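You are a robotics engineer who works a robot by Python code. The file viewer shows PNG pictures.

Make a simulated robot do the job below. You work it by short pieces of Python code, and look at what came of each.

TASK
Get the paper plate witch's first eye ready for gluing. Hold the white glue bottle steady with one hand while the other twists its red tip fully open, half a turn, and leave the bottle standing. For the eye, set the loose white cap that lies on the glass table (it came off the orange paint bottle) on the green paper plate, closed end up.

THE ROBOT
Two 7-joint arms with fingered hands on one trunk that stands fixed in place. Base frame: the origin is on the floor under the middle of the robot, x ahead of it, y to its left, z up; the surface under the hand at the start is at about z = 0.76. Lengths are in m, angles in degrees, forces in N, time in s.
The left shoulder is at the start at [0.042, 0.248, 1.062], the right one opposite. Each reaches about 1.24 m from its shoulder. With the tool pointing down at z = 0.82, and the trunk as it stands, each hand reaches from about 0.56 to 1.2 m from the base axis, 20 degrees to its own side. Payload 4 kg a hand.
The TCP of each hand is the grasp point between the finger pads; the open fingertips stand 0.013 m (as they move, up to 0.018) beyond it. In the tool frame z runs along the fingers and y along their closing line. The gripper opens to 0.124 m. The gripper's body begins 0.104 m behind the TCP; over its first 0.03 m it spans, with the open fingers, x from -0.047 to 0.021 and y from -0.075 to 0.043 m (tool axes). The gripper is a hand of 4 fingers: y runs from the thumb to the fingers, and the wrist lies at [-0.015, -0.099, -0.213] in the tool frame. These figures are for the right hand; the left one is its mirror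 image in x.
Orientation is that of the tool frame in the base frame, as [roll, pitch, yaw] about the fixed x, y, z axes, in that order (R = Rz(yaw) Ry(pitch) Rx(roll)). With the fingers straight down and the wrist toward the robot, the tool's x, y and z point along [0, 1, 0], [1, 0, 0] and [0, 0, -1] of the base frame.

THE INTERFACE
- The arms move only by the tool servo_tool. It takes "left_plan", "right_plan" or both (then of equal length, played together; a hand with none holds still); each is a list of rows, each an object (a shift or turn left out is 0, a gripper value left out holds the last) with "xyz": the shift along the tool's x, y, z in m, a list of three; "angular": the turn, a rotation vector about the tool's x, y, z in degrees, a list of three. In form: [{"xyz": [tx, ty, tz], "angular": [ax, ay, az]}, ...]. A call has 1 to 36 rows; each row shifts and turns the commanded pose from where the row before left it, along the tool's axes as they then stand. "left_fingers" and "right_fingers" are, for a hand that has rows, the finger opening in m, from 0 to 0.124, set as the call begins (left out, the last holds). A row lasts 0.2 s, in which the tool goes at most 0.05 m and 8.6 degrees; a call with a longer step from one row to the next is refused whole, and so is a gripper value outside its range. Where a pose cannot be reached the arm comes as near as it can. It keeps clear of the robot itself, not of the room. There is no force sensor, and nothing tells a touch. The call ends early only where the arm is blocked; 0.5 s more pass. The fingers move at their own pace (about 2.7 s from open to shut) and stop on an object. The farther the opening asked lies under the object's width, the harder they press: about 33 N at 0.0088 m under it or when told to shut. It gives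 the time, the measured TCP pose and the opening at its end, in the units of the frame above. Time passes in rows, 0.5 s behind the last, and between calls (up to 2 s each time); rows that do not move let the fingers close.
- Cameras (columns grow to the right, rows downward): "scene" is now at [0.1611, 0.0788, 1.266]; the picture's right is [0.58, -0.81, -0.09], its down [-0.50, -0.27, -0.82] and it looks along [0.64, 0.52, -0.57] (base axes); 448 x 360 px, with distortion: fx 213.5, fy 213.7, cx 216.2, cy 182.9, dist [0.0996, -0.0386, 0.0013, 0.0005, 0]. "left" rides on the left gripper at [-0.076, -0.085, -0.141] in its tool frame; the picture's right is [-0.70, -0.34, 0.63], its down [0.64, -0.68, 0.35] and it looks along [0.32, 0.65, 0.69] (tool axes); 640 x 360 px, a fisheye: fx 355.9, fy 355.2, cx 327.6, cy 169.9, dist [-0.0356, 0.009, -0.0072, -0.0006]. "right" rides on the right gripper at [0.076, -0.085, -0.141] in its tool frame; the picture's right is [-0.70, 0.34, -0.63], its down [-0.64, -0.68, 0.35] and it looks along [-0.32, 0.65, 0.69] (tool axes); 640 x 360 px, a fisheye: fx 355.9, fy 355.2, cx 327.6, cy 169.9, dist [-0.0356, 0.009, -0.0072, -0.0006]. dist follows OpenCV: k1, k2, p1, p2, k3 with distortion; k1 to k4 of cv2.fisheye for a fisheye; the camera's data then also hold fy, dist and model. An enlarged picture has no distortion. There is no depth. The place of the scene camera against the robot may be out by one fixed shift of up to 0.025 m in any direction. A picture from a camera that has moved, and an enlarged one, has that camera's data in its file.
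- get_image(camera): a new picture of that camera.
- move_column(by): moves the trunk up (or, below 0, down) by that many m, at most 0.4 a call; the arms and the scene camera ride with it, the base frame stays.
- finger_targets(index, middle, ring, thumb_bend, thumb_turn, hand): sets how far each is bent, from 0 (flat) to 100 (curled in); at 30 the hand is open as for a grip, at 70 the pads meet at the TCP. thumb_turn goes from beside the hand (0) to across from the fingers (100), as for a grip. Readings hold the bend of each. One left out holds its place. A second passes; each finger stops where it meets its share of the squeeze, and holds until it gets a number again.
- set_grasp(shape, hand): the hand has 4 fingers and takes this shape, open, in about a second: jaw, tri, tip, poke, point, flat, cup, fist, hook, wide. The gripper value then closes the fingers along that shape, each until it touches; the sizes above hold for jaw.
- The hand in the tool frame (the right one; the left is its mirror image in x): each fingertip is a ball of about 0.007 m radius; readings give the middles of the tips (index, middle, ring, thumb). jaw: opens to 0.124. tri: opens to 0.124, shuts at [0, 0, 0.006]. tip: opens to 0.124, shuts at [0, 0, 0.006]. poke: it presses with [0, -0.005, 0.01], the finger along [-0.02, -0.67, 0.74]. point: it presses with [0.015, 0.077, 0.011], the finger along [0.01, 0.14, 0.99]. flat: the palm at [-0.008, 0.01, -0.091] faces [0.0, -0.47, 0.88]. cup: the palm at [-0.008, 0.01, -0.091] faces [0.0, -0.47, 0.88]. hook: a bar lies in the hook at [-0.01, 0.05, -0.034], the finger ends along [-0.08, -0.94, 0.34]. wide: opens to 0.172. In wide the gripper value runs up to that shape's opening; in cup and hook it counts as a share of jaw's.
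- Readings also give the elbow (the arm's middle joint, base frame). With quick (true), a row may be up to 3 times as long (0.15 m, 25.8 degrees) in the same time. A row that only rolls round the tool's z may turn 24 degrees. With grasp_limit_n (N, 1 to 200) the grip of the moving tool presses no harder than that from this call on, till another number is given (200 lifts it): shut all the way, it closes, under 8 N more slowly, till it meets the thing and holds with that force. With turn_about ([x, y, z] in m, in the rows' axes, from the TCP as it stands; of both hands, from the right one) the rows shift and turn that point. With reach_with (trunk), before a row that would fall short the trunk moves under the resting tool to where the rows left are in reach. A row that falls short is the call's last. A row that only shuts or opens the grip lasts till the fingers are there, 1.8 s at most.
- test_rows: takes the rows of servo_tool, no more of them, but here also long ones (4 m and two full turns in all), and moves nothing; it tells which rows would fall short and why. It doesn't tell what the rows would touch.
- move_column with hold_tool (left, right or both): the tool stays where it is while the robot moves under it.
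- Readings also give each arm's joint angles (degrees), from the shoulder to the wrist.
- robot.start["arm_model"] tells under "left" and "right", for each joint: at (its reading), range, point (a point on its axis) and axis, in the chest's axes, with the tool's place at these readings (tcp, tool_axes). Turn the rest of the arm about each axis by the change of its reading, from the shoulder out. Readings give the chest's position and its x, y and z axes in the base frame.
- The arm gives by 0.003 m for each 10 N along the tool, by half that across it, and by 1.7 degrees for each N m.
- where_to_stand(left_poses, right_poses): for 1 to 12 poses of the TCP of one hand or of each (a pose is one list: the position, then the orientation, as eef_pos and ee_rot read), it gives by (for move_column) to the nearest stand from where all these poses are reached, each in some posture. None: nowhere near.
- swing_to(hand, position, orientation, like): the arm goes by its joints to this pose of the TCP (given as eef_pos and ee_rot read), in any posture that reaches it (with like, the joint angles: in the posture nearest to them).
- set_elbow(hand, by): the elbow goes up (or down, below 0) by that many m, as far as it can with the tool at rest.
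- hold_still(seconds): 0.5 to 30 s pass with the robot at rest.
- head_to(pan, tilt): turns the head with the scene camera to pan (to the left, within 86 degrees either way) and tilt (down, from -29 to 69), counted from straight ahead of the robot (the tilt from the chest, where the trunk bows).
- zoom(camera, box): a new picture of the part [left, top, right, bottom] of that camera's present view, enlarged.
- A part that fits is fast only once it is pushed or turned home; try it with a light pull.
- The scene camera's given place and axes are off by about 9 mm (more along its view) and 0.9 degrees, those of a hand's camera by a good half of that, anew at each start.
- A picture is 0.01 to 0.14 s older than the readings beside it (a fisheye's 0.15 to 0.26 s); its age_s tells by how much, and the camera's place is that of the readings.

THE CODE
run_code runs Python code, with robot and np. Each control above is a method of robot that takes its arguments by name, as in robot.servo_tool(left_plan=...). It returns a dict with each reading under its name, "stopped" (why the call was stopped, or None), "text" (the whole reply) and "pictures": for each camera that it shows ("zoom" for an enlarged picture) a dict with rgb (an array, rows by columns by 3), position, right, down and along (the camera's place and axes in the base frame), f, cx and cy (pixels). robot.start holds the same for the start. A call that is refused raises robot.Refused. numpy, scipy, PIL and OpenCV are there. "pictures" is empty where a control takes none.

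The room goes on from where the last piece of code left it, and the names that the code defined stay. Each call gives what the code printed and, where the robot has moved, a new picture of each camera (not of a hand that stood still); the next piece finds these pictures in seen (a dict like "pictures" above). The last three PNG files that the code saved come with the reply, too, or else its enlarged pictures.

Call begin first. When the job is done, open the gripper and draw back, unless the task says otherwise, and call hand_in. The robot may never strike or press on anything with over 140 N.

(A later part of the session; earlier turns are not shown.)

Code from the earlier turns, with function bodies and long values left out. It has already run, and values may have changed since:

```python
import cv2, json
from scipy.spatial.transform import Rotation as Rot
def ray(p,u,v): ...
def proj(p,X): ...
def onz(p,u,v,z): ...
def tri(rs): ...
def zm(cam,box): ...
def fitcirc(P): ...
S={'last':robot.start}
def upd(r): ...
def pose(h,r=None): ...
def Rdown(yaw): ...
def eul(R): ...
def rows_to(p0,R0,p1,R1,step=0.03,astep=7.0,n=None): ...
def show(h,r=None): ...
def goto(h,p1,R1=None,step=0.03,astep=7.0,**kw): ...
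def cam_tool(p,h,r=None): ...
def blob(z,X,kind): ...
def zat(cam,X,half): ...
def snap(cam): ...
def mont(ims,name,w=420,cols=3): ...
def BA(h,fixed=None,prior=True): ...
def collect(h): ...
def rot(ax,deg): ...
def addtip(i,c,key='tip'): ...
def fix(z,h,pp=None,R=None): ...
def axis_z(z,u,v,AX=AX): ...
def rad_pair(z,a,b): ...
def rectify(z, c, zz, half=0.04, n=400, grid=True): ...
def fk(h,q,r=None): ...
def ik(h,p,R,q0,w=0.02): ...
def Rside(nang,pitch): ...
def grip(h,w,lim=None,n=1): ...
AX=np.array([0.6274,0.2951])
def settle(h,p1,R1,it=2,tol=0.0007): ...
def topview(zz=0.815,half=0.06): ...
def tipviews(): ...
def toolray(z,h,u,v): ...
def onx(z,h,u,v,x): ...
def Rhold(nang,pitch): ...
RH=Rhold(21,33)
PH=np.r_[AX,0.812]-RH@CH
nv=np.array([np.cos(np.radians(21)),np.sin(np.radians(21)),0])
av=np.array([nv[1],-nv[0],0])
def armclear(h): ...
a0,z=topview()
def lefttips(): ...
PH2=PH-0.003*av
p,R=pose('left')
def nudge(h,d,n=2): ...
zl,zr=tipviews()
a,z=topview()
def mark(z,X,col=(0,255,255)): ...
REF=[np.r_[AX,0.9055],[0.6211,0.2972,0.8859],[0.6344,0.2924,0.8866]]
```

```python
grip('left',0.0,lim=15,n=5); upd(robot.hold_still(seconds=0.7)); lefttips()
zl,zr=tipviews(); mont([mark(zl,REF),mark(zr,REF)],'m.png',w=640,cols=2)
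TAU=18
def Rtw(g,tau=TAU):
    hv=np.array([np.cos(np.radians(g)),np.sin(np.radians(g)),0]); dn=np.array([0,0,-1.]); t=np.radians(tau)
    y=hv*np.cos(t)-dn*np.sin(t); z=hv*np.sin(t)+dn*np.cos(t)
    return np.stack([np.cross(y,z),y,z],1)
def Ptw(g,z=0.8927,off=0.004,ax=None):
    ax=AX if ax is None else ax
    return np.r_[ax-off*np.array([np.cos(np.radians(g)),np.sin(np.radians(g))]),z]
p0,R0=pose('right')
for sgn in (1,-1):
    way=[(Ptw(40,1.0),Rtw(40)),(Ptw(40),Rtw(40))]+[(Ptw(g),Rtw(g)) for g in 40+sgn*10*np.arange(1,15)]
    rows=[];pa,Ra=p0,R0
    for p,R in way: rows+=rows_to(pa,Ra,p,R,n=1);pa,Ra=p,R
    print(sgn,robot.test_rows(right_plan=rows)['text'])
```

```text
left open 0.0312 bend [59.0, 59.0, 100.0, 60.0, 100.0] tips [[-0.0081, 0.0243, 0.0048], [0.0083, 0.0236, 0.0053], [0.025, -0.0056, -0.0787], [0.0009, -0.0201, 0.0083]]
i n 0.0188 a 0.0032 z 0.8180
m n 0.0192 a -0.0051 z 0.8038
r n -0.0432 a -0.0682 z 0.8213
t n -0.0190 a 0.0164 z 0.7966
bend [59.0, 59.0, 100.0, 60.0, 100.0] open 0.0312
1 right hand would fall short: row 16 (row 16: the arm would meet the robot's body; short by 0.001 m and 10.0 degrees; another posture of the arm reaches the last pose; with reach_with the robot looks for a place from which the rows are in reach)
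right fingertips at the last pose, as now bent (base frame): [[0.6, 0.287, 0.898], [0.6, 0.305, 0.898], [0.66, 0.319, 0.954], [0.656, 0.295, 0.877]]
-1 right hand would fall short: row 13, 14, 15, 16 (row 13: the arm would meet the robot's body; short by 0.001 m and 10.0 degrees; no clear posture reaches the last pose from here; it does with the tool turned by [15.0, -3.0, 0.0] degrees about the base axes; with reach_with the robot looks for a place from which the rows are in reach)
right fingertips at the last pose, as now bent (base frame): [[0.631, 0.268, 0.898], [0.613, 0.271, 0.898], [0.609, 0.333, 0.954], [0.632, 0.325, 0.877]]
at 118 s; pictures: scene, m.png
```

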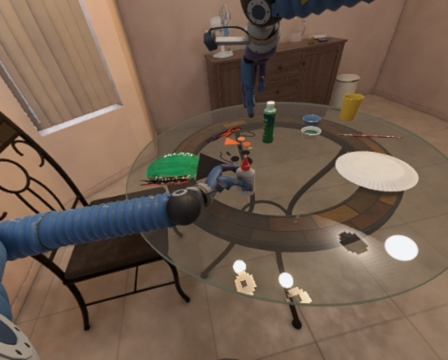

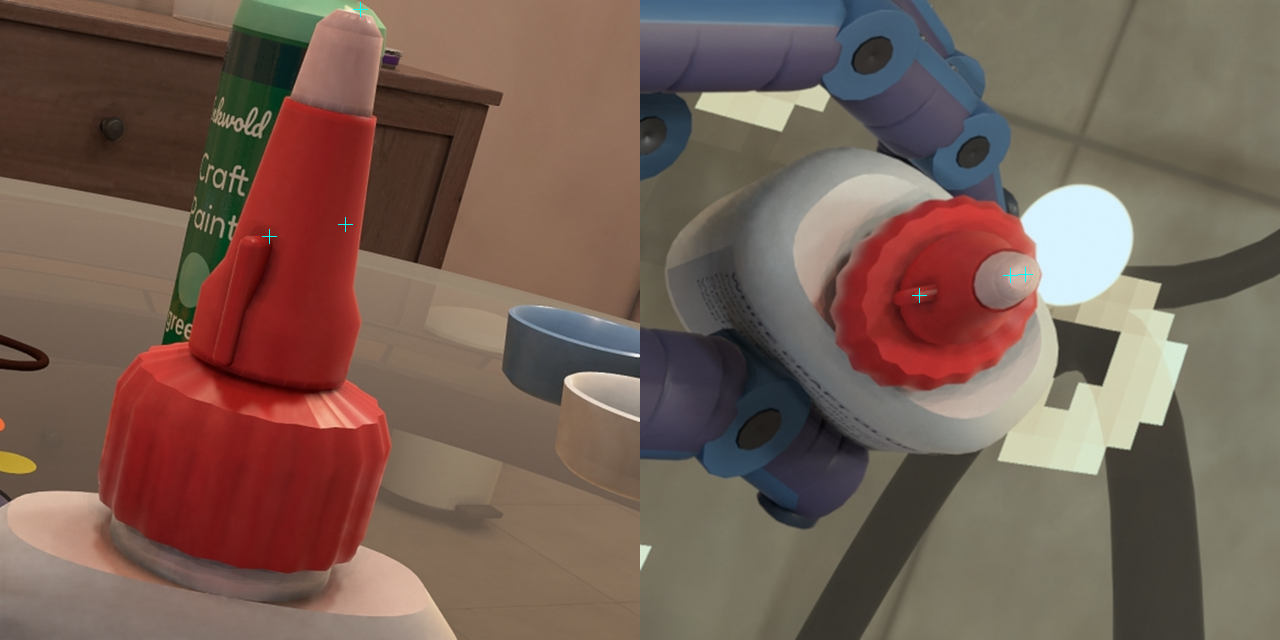

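```python
t=np.radians(TAU); DT=np.array([0,-np.sin(t),np.cos(t)]); HT=np.array([0,np.cos(t),np.sin(t)]); CT=0.004*HT
def axstate():
    p,R=pose('right'); c=p+R@CT; hv=R@HT; d=R@DT
    return c,np.degrees(np.arctan2(hv[1],hv[0])),d
def axrep():
    c,g,d=axstate(); r=S['last']
    print('g %.1f'%g,'off mm',np.round((c[:2]-AX)*1000,1),'z %.4f'%c[2],'lean',np.round(np.degrees(d[:2]),1),'q',r['right_joint angles'],'L',r['left_eef_pos'],'w',r['right_opening'])
def turn(deg,per=4.0,up=0.0,shift=(0,0,0),**kw):
    n=int(np.ceil(abs(deg)/per)); p,R=pose('right'); rows=[]
    for i in range(n):
        rows.append({'xyz':[float(a) for a in R.T@((np.array(shift)+[0,0,up])/n)],'angular':[float(a) for a in -DT*deg/n]})
        R=R@Rot.from_rotvec(-DT*np.radians(deg/n)).as_matrix()
    return upd(robot.servo_tool(right_plan=rows,turn_about=[float(a) for a in CT],**kw))
goto('right',Ptw(20,1.0),Rtw(20),step=0.015,astep=4)
goto('right',Ptw(20,0.955),Rtw(20),step=0.01); upd(robot.hold_still(seconds=0.5)); axrep()
for i in range(7):
    turn(20); axrep()
```

```text
right [0.6218, 0.2953, 0.9994] [161.7, 0.0, 110.0] open 0.0442 q [130.7, 2.6, -104.1, 108.2, -121.9, 68.2, -80.3] elbow [0.4912, -0.238, 1.3226]
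right [0.623, 0.2928, 0.9542] [162.3, 0.1, 110.0] open 0.0442 q [127.9, 2.0, -106.3, 109.2, -125.6, 68.2, -77.5] elbow [0.5048, -0.2315, 1.3022]
g 20.0 off mm [-0.8 -1. ] z 0.9542 lean [-0.2 -0.2] q [127.9, 2.0, -106.3, 109.2, -125.6, 68.2, -77.5] L [0.6242, 0.2902, 0.8068] w 0.0442
g 40.0 off mm [-0.2 -0.6] z 0.9556 lean [-0.4 -0. ] q [125.8, 7.9, -106.4, 110.4, -128.5, 50.2, -92.5] L [0.6243, 0.2901, 0.8068] w 0.0442
g 59.9 off mm [ 0.3 -1.2] z 0.9557 lean [-0.3 -0.2] q [126.5, 11.1, -109.5, 108.2, -120.6, 29.1, -113.1] L [0.6244, 0.29, 0.8066] w 0.0442
g 79.6 off mm [ 1.5 -3.7] z 0.9554 lean [-0.3 -0.1] q [120.8, 13.7, -105.7, 102.6, -80.0, 21.3, -169.4] L [0.624, 0.2897, 0.8065] w 0.0441
g 81.1 off mm [ 1.1 -1.9] z 0.9558 lean [-0.3 -0.2] q [113.3, 15.1, -96.4, 102.0, -84.4, 29.9, -171.2] L [0.624, 0.2898, 0.8064] w 0.0441
g 81.6 off mm [ 0.9 -1.6] z 0.9557 lean [-0.  -0.1] q [104.8, 15.4, -87.3, 102.0, -91.0, 38.1, -171.6] L [0.6242, 0.2906, 0.8067] w 0.0441
g 81.7 off mm [ 1.  -1.8] z 0.9556 lean [-0.1  0. ] q [104.9, 15.4, -87.3, 102.0, -91.0, 38.1, -171.5] L [0.6245, 0.2906, 0.8068] w 0.0441
g 81.7 off mm [ 1.  -1.7] z 0.9555 lean [-0.1  0. ] q [104.9, 15.4, -87.3, 102.0, -91.0, 38.1, -171.5] L [0.6246, 0.2907, 0.8069] w 0.0441
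at 130 s; pictures: scene, right
```

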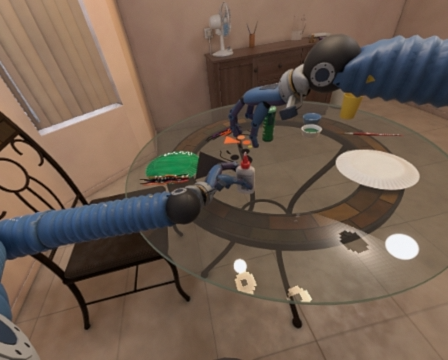

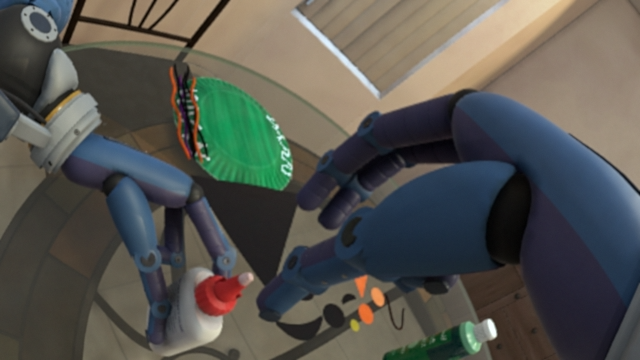

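```python
for i in range(6):
    turn(-20); axrep()
for i in range(3):
    turn(20); axrep()
```

```text
g 61.9 off mm [-0.4 -1.2] z 0.9566 lean [-0.3  0.1] q [108.1, 14.6, -90.4, 107.8, -118.5, 44.6, -132.4] L [0.6243, 0.2908, 0.8069] w 0.0441
g 41.7 off mm [ 1.3 -1.6] z 0.9538 lean [-0.1 -0.2] q [108.5, 10.9, -89.9, 110.2, -131.7, 63.0, -108.8] L [0.6244, 0.2908, 0.807] w 0.0441
g 21.7 off mm [-0.8 -2.2] z 0.9557 lean [-0.2 -0.2] q [110.8, 5.3, -91.1, 109.4, -134.3, 81.2, -91.5] L [0.6244, 0.2907, 0.8071] w 0.0441
g 1.5 off mm [ 0.2 -0.6] z 0.9560 lean [-0.2 -0. ] q [111.9, -1.0, -91.6, 104.7, -131.8, 97.9, -78.0] L [0.6244, 0.2908, 0.8071] w 0.0441
g -18.0 off mm [ 0.5 -1.6] z 0.9587 lean [-0.2  0.1] q [115.1, -7.0, -93.5, 97.6, -123.6, 110.2, -64.6] L [0.6249, 0.2896, 0.8102] w 0.0441
g -38.1 off mm [-0.8 -1.7] z 0.9567 lean [-0.2 -0.2] q [121.2, -13.3, -99.9, 88.2, -107.6, 115.4, -49.6] L [0.6235, 0.2908, 0.8065] w 0.0441
g -17.9 off mm [ 0.  -1.8] z 0.9557 lean [ 0.  -0.3] q [120.7, -7.6, -98.1, 97.7, -118.1, 105.4, -61.5] L [0.6235, 0.2909, 0.8067] w 0.0441
g 2.1 off mm [-0. -1.] z 0.9561 lean [-0.3 -0.2] q [118.1, -1.3, -95.7, 104.8, -126.9, 93.4, -74.8] L [0.6235, 0.2906, 0.8065] w 0.0441
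g 21.8 off mm [ 0.6 -2.1] z 0.9557 lean [-0.4 -0.1] q [117.0, 5.1, -95.5, 109.5, -130.7, 76.8, -87.6] L [0.6236, 0.2908, 0.8064] w 0.0441
at 144 s; pictures: scene, right
```

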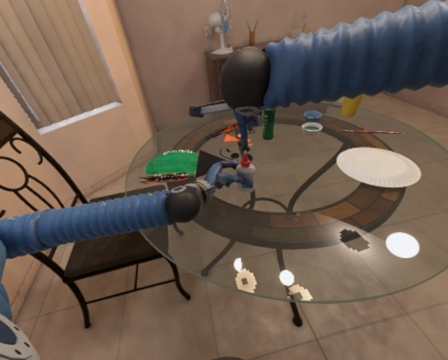

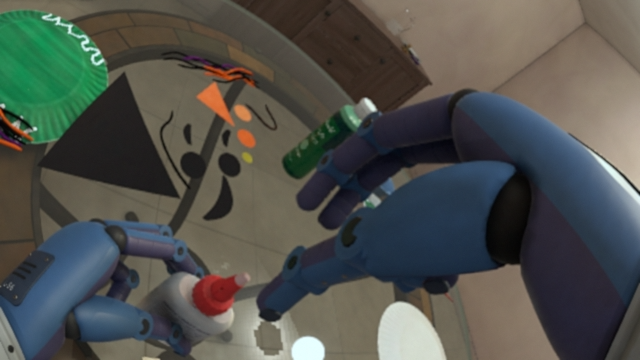

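```python
upd(robot.hold_still(seconds=0.5))
def lview(half=85,c=0.884):
    snap('left'); g=fix(S['img']['left'],'left'); u,v=proj(g,np.r_[AX,c])[0]
    return fix(zm('left',[u-half,max(0,v-half),u+half,v+half]),'left')
def rview(half=55,c=0.886):
    snap('right'); g=fix(S['img']['right'],'right'); u,v=proj(g,np.r_[AX,c])[0]
    return fix(zm('right',[u-half,max(0,v-half),u+half,min(360,v+half)]),'right')
zl0,zr0=lview(),rview()
mont([mark(zl0,REF),mark(zr0,REF)],'m0.png',w=640,cols=2)
goto('right',Ptw(21,0.915),Rtw(21),step=0.006); upd(robot.hold_still(seconds=0.5)); axrep()
zl,zr=lview(),rview()
mont([mark(zl,REF),mark(zr,REF)],'m.png',w=640,cols=2)
```

```text
right [0.6241, 0.294, 0.9125] [162.0, -0.1, 111.3] open 0.0441 q [113.6, 4.1, -98.9, 109.8, -135.6, 76.6, -84.1] elbow [0.5493, -0.2478, 1.1851]
g 21.3 off mm [0.3 0.4] z 0.9126 lean [-0.   0.1] q [113.6, 4.1, -98.9, 109.8, -135.6, 76.6, -84.1] L [0.6235, 0.2907, 0.8065] w 0.0441
at 147 s; pictures: scene, right, m0.png, m.png
```

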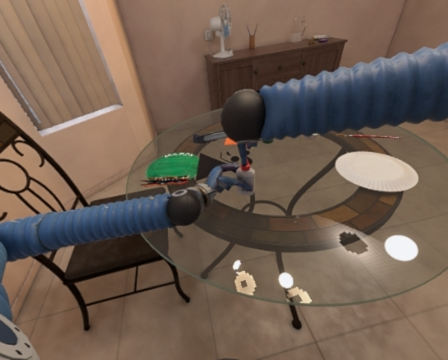

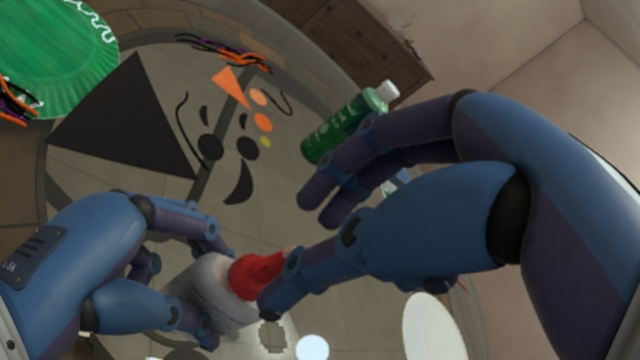

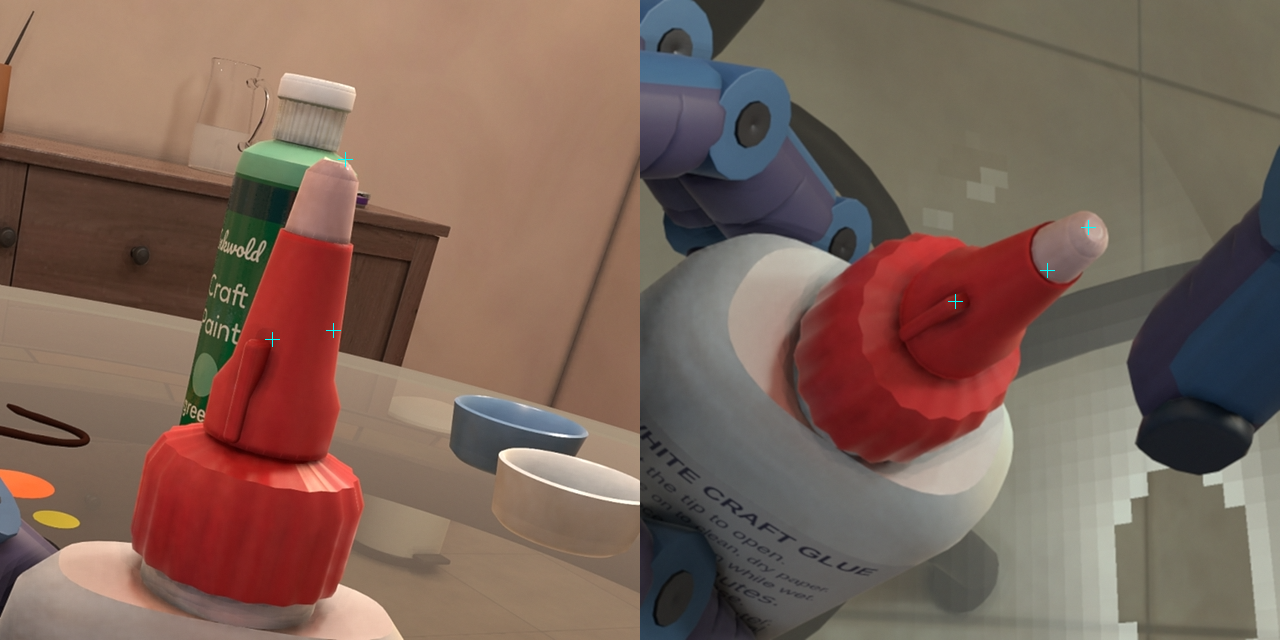

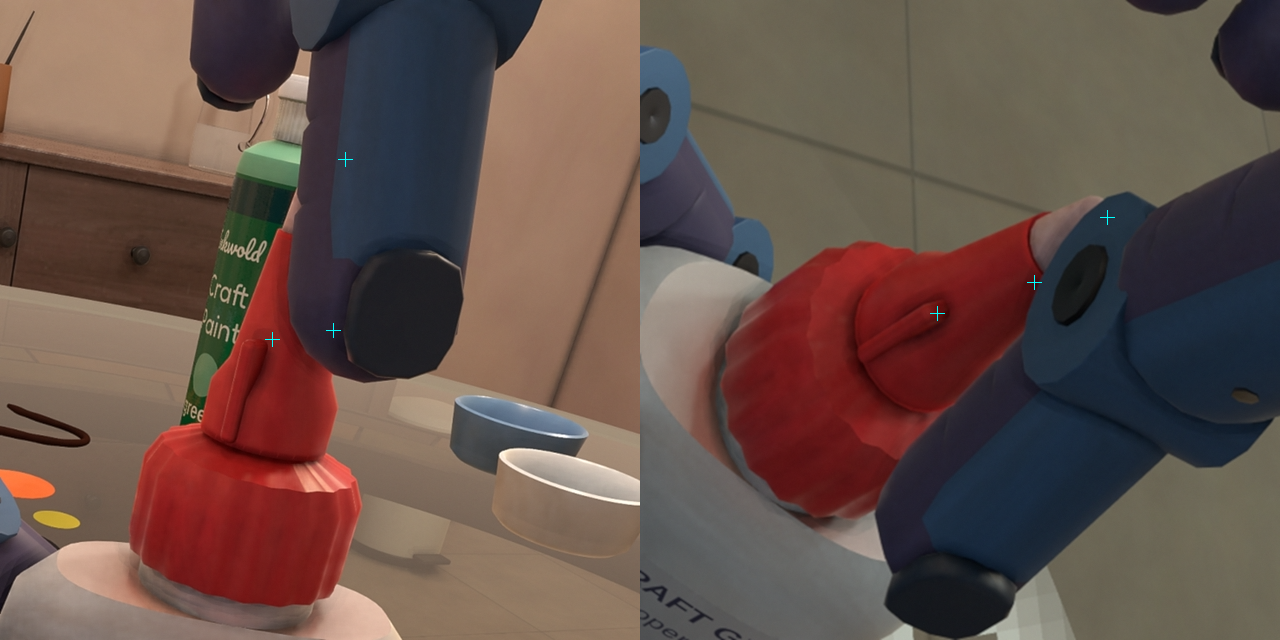

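```python
AX=np.array([0.6274,0.2956])
goto('right',Ptw(21,0.8935),Rtw(21),step=0.004); upd(robot.hold_still(seconds=0.5)); axrep()
grip('right',0.024,lim=7,n=3); upd(robot.hold_still(seconds=0.5)); axrep()
def righttips():
    p,R=pose('right'); r=S['last']; c,g,d=axstate(); hv=np.array([np.cos(np.radians(g)),np.sin(np.radians(g)),0]); xv=np.array([-hv[1],hv[0],0])
    for nm,t_ in zip('imrt',r['right_fingertips']):
        if nm=='r': continue
        X=p+R@t_; e=X-np.r_[AX,0]; print(nm,'h %.4f x %.4f z %.4f r %.4f'%(e@hv,e@xv,X[2],np.hypot(e[0],e[1])))
    print('bend',r['right_bend'],'open',r['right_opening'])
righttips()
zl,zr=lview(),rview()
mont([mark(zl,REF),mark(zr,REF)],'m.png',w=640,cols=2)
```

```text
right [0.6234, 0.2952, 0.8948] [162.1, -0.1, 110.9] open 0.0441 q [112.6, 3.6, -100.0, 109.6, -136.9, 76.8, -83.0] elbow [0.5516, -0.2426, 1.1737]
g 20.9 off mm [-0.3  1. ] z 0.8950 lean [-0.1  0.1] q [112.6, 3.6, -100.0, 109.6, -136.9, 76.8, -83.0] L [0.6235, 0.2907, 0.8066] w 0.0441
right open 0.0245 bend [62.0, 63.0, 95.0, 62.0, 100.0] tips [[0.0097, 0.0195, 0.005], [-0.0094, 0.0191, 0.0037], [-0.0241, -0.0105, -0.0667], [-0.0004, -0.0202, 0.0071]]
g 20.9 off mm [-0.3  1. ] z 0.8950 lean [-0.1  0.1] q [112.6, 3.6, -100.0, 109.6, -136.9, 76.8, -83.0] L [0.6236, 0.2908, 0.8066] w 0.0241
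i h 0.0162 x 0.0108 z 0.8963 r 0.0195
m h 0.0154 x -0.0084 z 0.8973 r 0.0175
t h -0.0209 x 0.0007 z 0.8820 r 0.0209
bend [62.0, 63.0, 95.0, 62.0, 100.0] open 0.0241
at 151 s; pictures: scene, right, m.png
```

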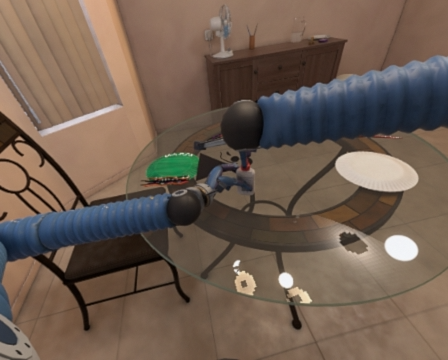

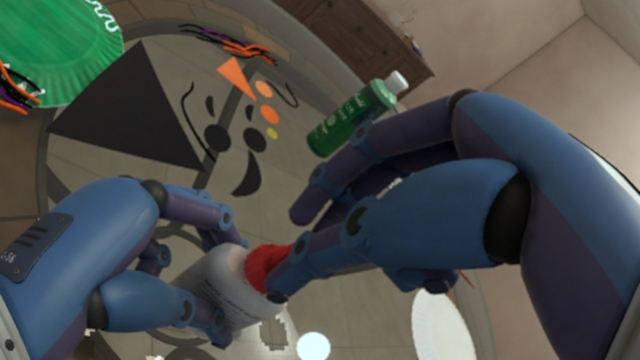

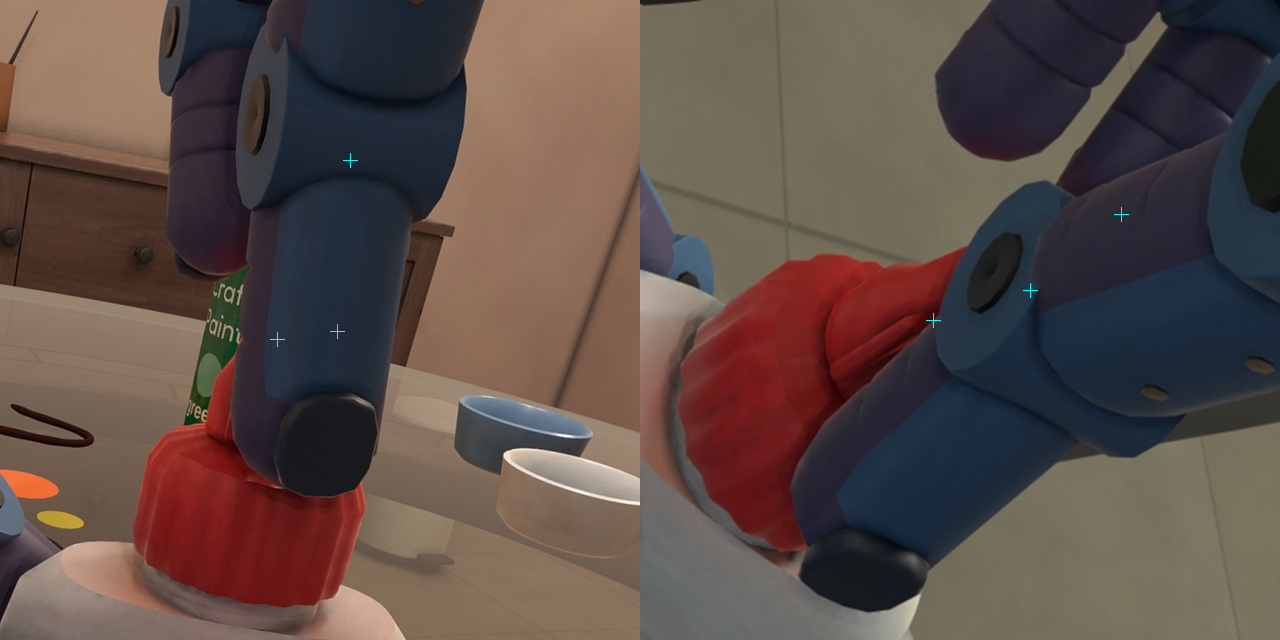

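```python
nudge('right',[0,-0.0005,-0.002],n=3); upd(robot.hold_still(seconds=0.5)); axrep()
grip('right',0.0,lim=7,n=6); upd(robot.hold_still(seconds=0.7)); axrep(); righttips(); lefttips()
zl,zr=lview(),rview()
mont([mark(zl,REF),mark(zr,REF)],'m.png',w=640,cols=2)
```

```text
g 20.9 off mm [-0.9 -1.9] z 0.8935 lean [-0.1  0.1] q [112.5, 3.8, -100.1, 109.9, -137.1, 76.8, -82.9] L [0.6235, 0.2908, 0.8064] w 0.0241
right open 0.0064 bend [67.0, 69.0, 100.0, 68.0, 100.0] tips [[0.0092, 0.0112, 0.0045], [-0.0087, 0.009, 0.0043], [-0.0246, -0.0065, -0.0784], [0.0004, -0.0094, 0.0067]]
g 20.9 off mm [-1.1 -1.9] z 0.8937 lean [-0.1  0.1] q [112.6, 3.8, -100.1, 109.9, -136.9, 76.8, -82.9] L [0.6238, 0.2907, 0.8064] w 0.0064
i h 0.0064 x 0.0078 z 0.8929 r 0.0101
m h 0.0042 x -0.0101 z 0.8924 r 0.0109
t h -0.0125 x -0.0010 z 0.8844 r 0.0126
bend [67.0, 69.0, 100.0, 68.0, 100.0] open 0.0064
i n 0.0189 a 0.0033 z 0.8170
m n 0.0186 a -0.0058 z 0.8026
r n -0.0438 a -0.0684 z 0.8209
t n -0.0200 a 0.0152 z 0.7978
bend [59.0, 59.0, 100.0, 62.0, 100.0] open 0.0282
at 155 s; pictures: scene, right, m.png
```

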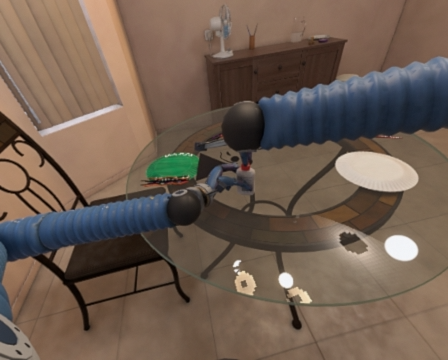

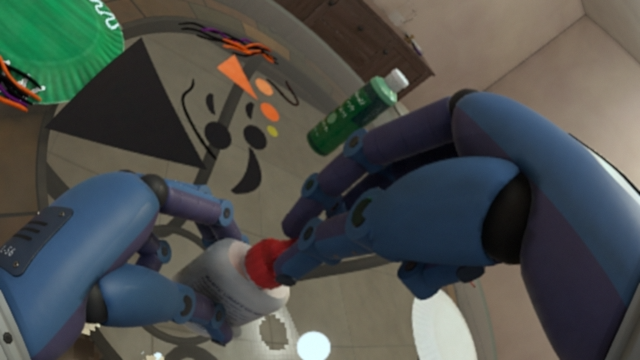

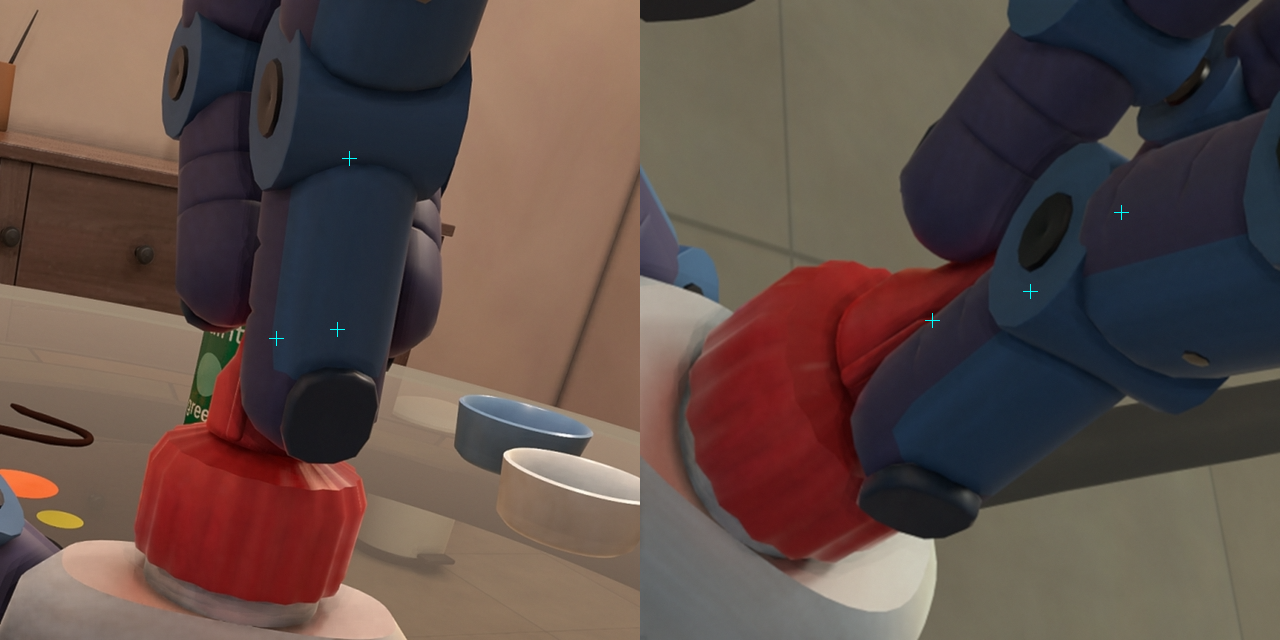

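```python
grip('right',0.0,lim=12,n=3); axrep()
zl1,zr1=lview(),rview()
turn(20,per=2.0,shift=(0.0005,0.001,0)); upd(robot.hold_still(seconds=0.5)); axrep(); righttips(); lefttips()
zl,zr=lview(),rview()
mont([zl1['rgb'],zr1['rgb'],zl['rgb'],zr['rgb']],'m.png',w=640,cols=2)
```

```text
right open 0.0026 bend [68.0, 70.0, 100.0, 70.0, 100.0] tips [[0.0094, 0.0098, 0.0043], [-0.0095, 0.008, 0.0041], [-0.0242, -0.0055, -0.0791], [-0.0005, -0.0081, 0.0063]]
g 20.9 off mm [-1.2 -2. ] z 0.8934 lean [-0.2  0. ] q [112.5, 3.8, -100.1, 109.9, -136.9, 76.8, -82.9] L [0.6238, 0.2907, 0.8065] w 0.0026
g 40.7 off mm [ 0.2 -0.3] z 0.8942 lean [ 0.1 -0.3] q [112.2, 9.1, -100.7, 110.8, -137.1, 57.5, -97.9] L [0.6235, 0.2911, 0.8067] w 0.0014
i h 0.0066 x 0.0090 z 0.8931 r 0.0112
m h 0.0032 x -0.0096 z 0.8921 r 0.0101
t h -0.0098 x -0.0009 z 0.8857 r 0.0098
bend [68.0, 70.0, 100.0, 70.0, 100.0] open 0.0014
i n 0.0180 a 0.0026 z 0.8168
m n 0.0191 a -0.0068 z 0.8030
r n -0.0440 a -0.0688 z 0.8215
t n -0.0196 a 0.0146 z 0.7982
bend [58.0, 59.0, 100.0, 62.0, 100.0] open 0.0274
at 159 s; pictures: scene, right, m.png
```

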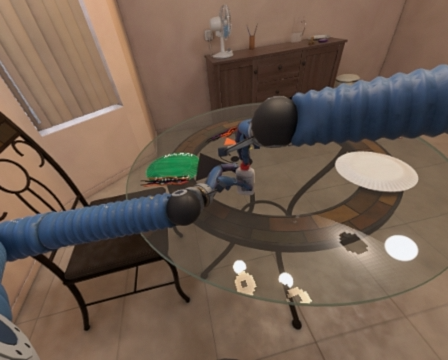

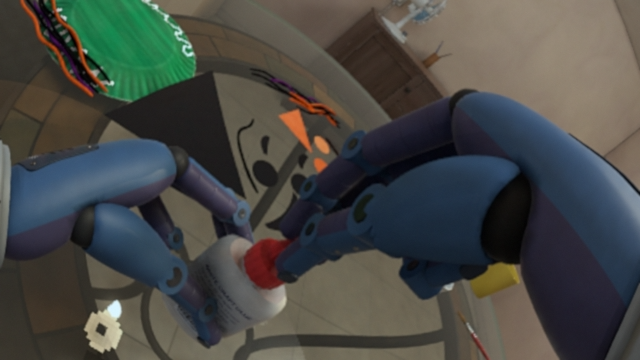

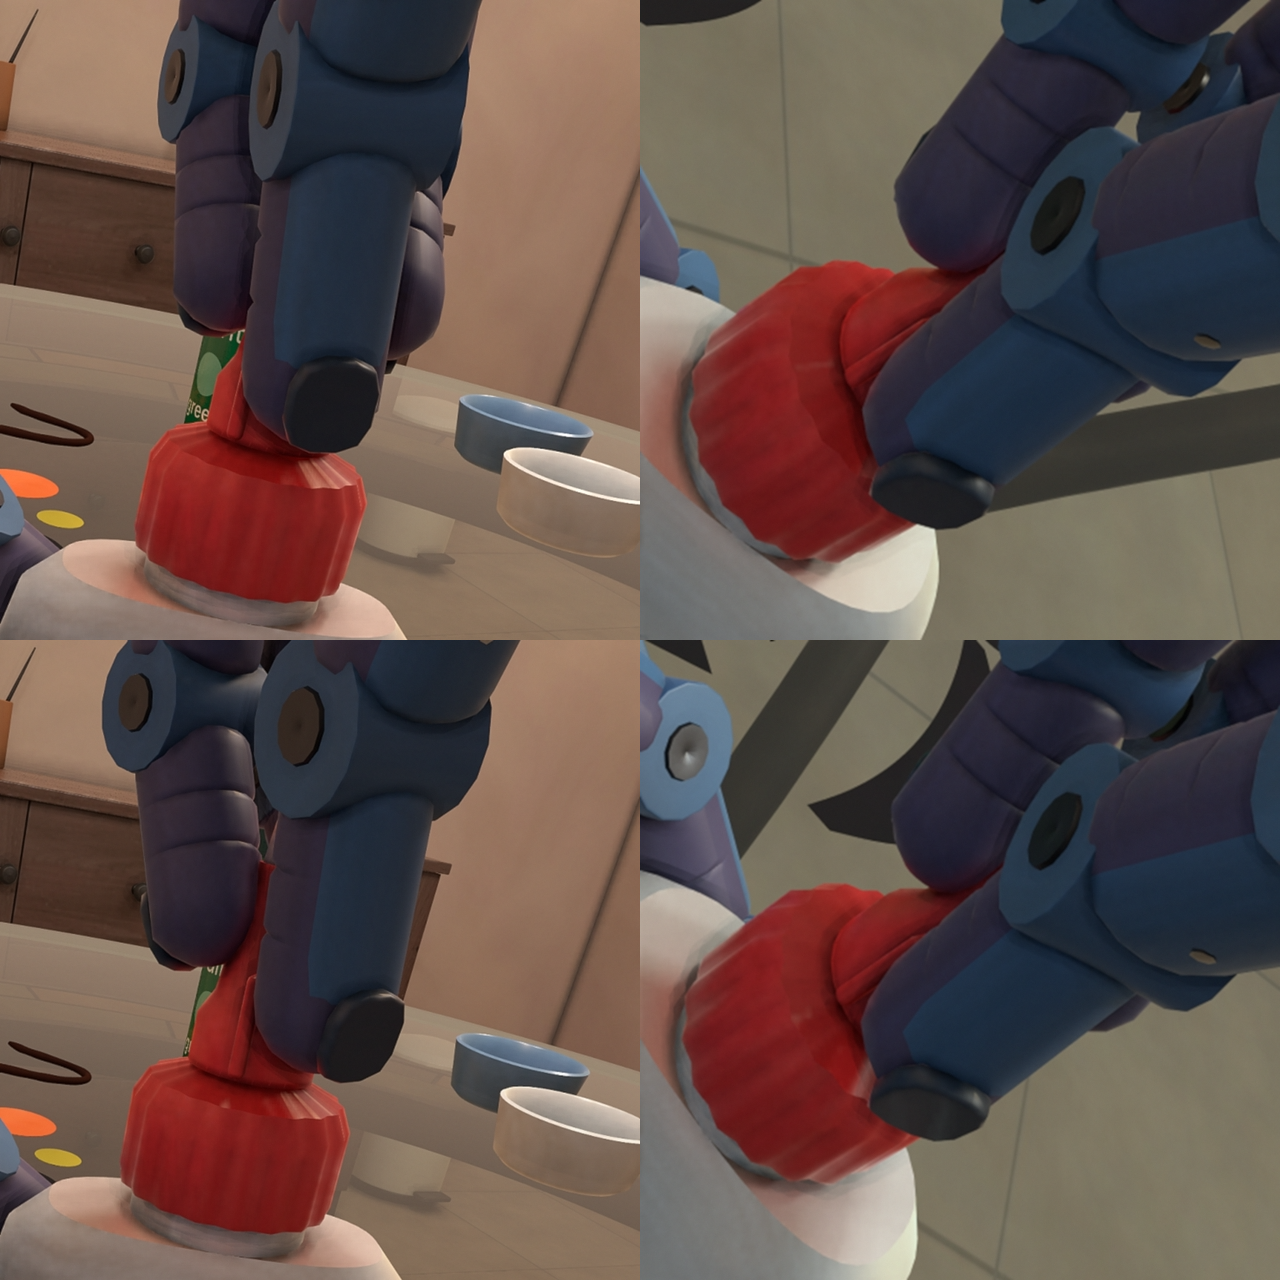

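```python
turn(20,per=2.0,up=0.0003); upd(robot.hold_still(seconds=0.5)); axrep(); righttips()
zl1,zr1=lview(),rview()
grip('right',0.036,n=3); 
c,g,d=axstate(); goto('right',Ptw(g,0.945),Rtw(g),step=0.008); upd(robot.hold_still(seconds=0.6)); axrep()
zl,zr=lview(),rview()
mont([zl1['rgb'],zr1['rgb'],mark(zl,REF),mark(zr,REF)],'m.png',w=640,cols=2)
```

```text
g 60.7 off mm [0.1 0.9] z 0.8943 lean [ 0.2 -0.2] q [113.9, 12.5, -103.5, 108.5, -127.9, 35.8, -117.8] L [0.6236, 0.2912, 0.8069] w 0.0006
i h 0.0069 x 0.0089 z 0.8919 r 0.0113
m h 0.0040 x -0.0088 z 0.8922 r 0.0097
t h -0.0078 x 0.0007 z 0.8864 r 0.0078
bend [68.0, 70.0, 100.0, 70.0, 100.0] open 0.0006
right open 0.0368 bend [58.0, 59.0, 95.0, 58.0, 100.0] tips [[0.0089, 0.0246, 0.0051], [-0.0078, 0.0251, 0.005], [-0.0238, -0.0098, -0.0669], [0.0003, -0.0261, 0.0067]]
right [0.6261, 0.2896, 0.9447] [162.0, 0.1, 150.7] open 0.0368 q [117.7, 13.0, -102.7, 108.2, -121.7, 35.2, -120.3] elbow [0.5315, -0.3301, 1.2217]
g 60.8 off mm [ 0.7 -2.5] z 0.9446 lean [ 0.2 -0.1] q [117.7, 13.0, -102.7, 108.3, -121.7, 35.2, -120.3] L [0.6235, 0.2908, 0.8064] w 0.0368
at 166 s; pictures: scene, right, m.png
```

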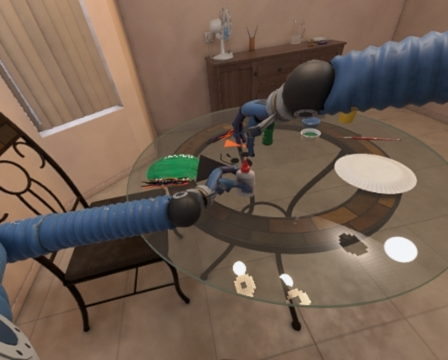

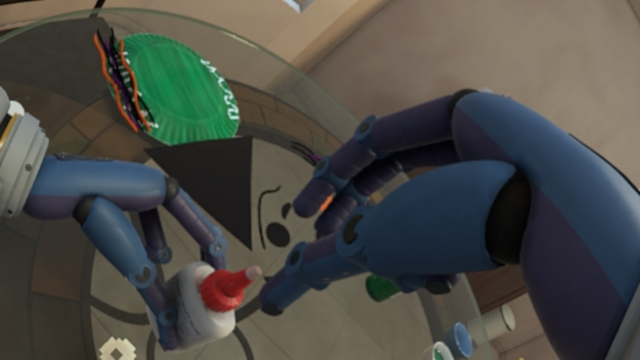

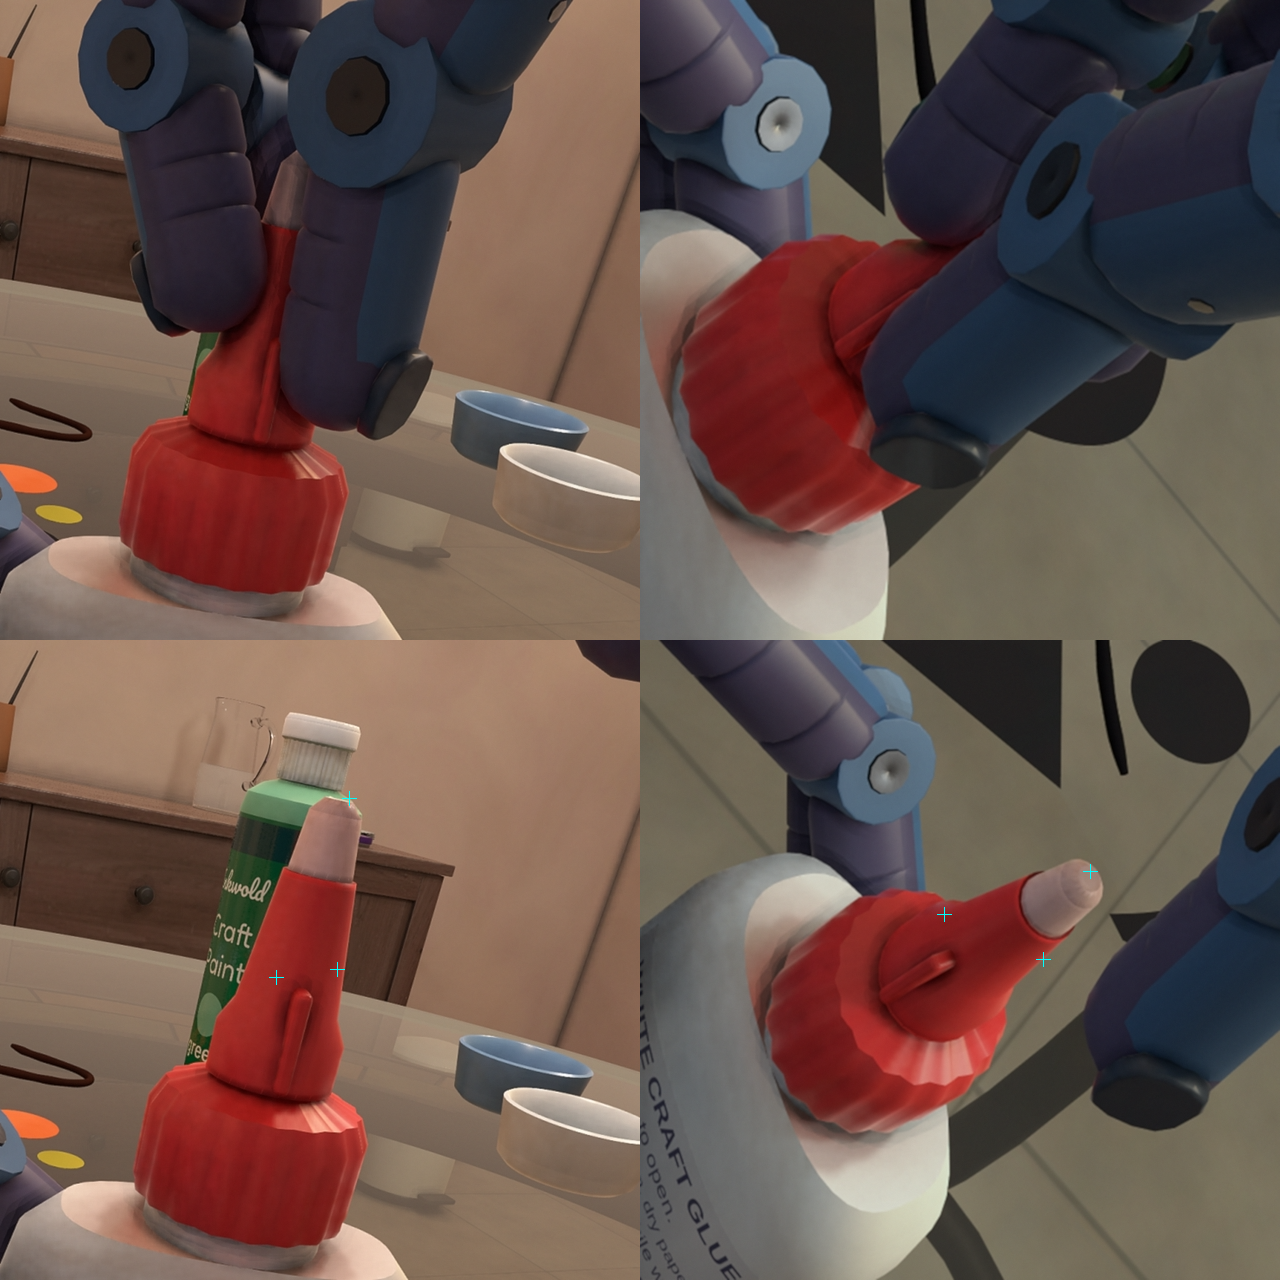

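```python
def regrip(g0,z=0.893):
    c,g,d=axstate(); turn(g0-g,per=4.0)
    goto('right',Ptw(g0,0.915),Rtw(g0),step=0.008); upd(robot.hold_still(seconds=0.5))
    goto('right',Ptw(g0,z),Rtw(g0),step=0.004); upd(robot.hold_still(seconds=0.5)); axrep()
    c,g,d=axstate(); e=np.r_[AX,z]-c
    if np.linalg.norm(e)>0.0016:
        nudge('right',0.5*e,n=2); upd(robot.hold_still(seconds=0.5)); axrep()
grip('right',0.036,n=1)
regrip(-5)
grip('right',0.0,lim=7,n=8); grip('right',0.0,lim=12,n=3); axrep(); righttips()
zl1,zr1=lview(),rview()
mont([zl1['rgb'],zr1['rgb']],'m.png',w=640,cols=2)
```

```text
right open 0.0368 bend [58.0, 59.0, 95.0, 58.0, 100.0] tips [[0.0089, 0.0246, 0.0051], [-0.0078, 0.0251, 0.005], [-0.0238, -0.0098, -0.0669], [0.0003, -0.0261, 0.0067]]
right [0.6215, 0.2969, 0.916] [162.2, -0.2, 84.7] open 0.0368 q [110.0, -3.8, -94.9, 102.9, -132.1, 101.8, -70.8] elbow [0.5524, -0.1736, 1.1523]
right [0.6248, 0.2973, 0.8937] [161.9, 0.2, 85.2] open 0.0368 q [109.1, -4.0, -96.8, 102.9, -133.4, 100.9, -70.2] elbow [0.5504, -0.1747, 1.1456]
g -4.8 off mm [1.3 1.4] z 0.8938 lean [ 0.1 -0.2] q [109.1, -4.0, -96.8, 102.9, -133.4, 100.9, -70.2] L [0.6235, 0.2908, 0.8065] w 0.0368
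g -4.7 off mm [0.1 0.8] z 0.8927 lean [-0.1 -0.2] q [109.1, -4.0, -96.8, 103.0, -133.4, 100.9, -70.1] L [0.6235, 0.2908, 0.8065] w 0.0368
right open 0.0051 bend [70.0, 70.0, 100.0, 66.0, 100.0] tips [[0.0088, 0.0043, 0.0051], [-0.0095, 0.0076, 0.0052], [-0.0243, -0.0061, -0.08], [-0.0005, -0.0137, 0.0076]]
right open 0.003 bend [71.0, 69.0, 100.0, 67.0, 100.0] tips [[0.0088, 0.0043, 0.0051], [-0.0095, 0.0076, 0.0052], [-0.0243, -0.0061, -0.08], [-0.0002, -0.0113, 0.0073]]
g -4.8 off mm [0.4 0.4] z 0.8931 lean [-0.1 -0.2] q [109.1, -3.9, -96.8, 103.0, -133.3, 100.9, -70.2] L [0.6236, 0.2908, 0.8064] w 0.003
i h 0.0020 x 0.0092 z 0.8895 r 0.0094
m h 0.0052 x -0.0091 z 0.8905 r 0.0105
t h -0.0122 x 0.0002 z 0.8827 r 0.0122
bend [71.0, 69.0, 100.0, 67.0, 100.0] open 0.003
at 180 s; pictures: scene, right, m.png
```

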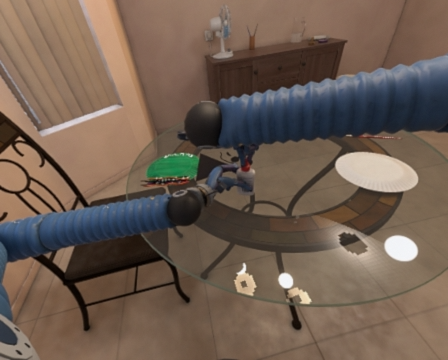

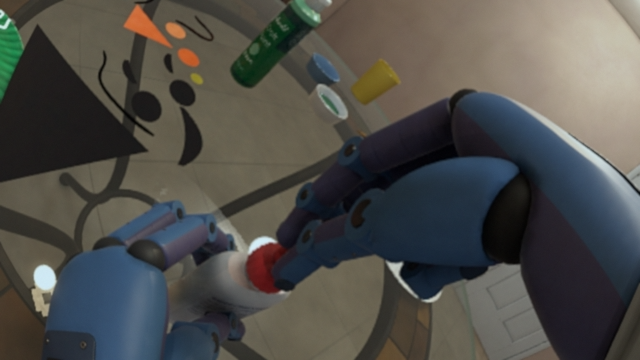

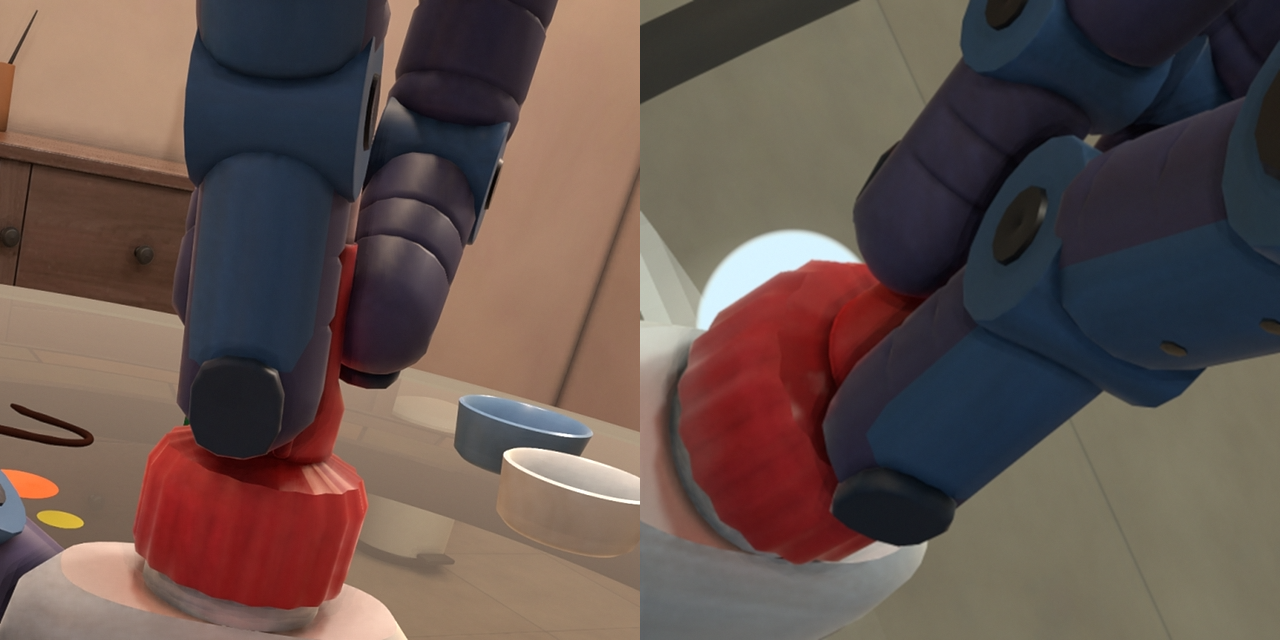

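```python
turn(32,per=2.0,up=0.0003); axrep()
turn(33,per=2.0,up=0.0003); upd(robot.hold_still(seconds=0.5)); axrep(); righttips()
zl1,zr1=lview(),rview()
grip('right',0.036,n=3); 
c,g,d=axstate(); goto('right',Ptw(g,0.945),Rtw(g),step=0.008); upd(robot.hold_still(seconds=0.6)); axrep(); lefttips()
zl,zr=lview(),rview()
mont([zl1['rgb'],zr1['rgb'],mark(zl,REF[:1]),mark(zr,REF[:1])],'m.png',w=640,cols=2)
```

```text
g 27.0 off mm [-1.8 -0.9] z 0.8929 lean [-0.   0.1] q [108.7, 6.1, -96.7, 110.6, -139.4, 73.9, -90.4] L [0.6236, 0.2906, 0.8065] w 0.0025
g 60.2 off mm [ 0.1 -0.4] z 0.8935 lean [-0.1 -0. ] q [109.7, 13.4, -99.1, 108.6, -127.7, 39.8, -121.4] L [0.624, 0.2905, 0.8064] w 0.0025
i h -0.0002 x 0.0080 z 0.8898 r 0.0080
m h 0.0045 x -0.0098 z 0.8909 r 0.0108
t h -0.0126 x -0.0013 z 0.8841 r 0.0127
bend [71.0, 70.0, 100.0, 67.0, 100.0] open 0.0025
right open 0.0357 bend [58.0, 58.0, 95.0, 58.0, 100.0] tips [[0.0079, 0.025, 0.0046], [-0.0097, 0.0244, 0.0053], [-0.0247, -0.0118, -0.0666], [0.0006, -0.0261, 0.0072]]
right [0.6243, 0.2919, 0.9482] [161.9, 0.0, 150.1] open 0.0356 q [113.9, 13.8, -97.3, 108.4, -121.2, 40.3, -123.9] elbow [0.5411, -0.3356, 1.1798]
g 60.1 off mm [-1.2 -0.2] z 0.9477 lean [0.  0.1] q [113.9, 13.8, -97.3, 108.5, -121.2, 40.3, -123.9] L [0.6236, 0.2908, 0.8066] w 0.0356
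i n 0.0182 a 0.0034 z 0.8168
m n 0.0188 a -0.0058 z 0.8032
r n -0.0440 a -0.0686 z 0.8211
t n -0.0198 a 0.0151 z 0.7965
bend [59.0, 59.0, 100.0, 62.0, 100.0] open 0.0287
at 193 s; pictures: scene, right, m.png
```

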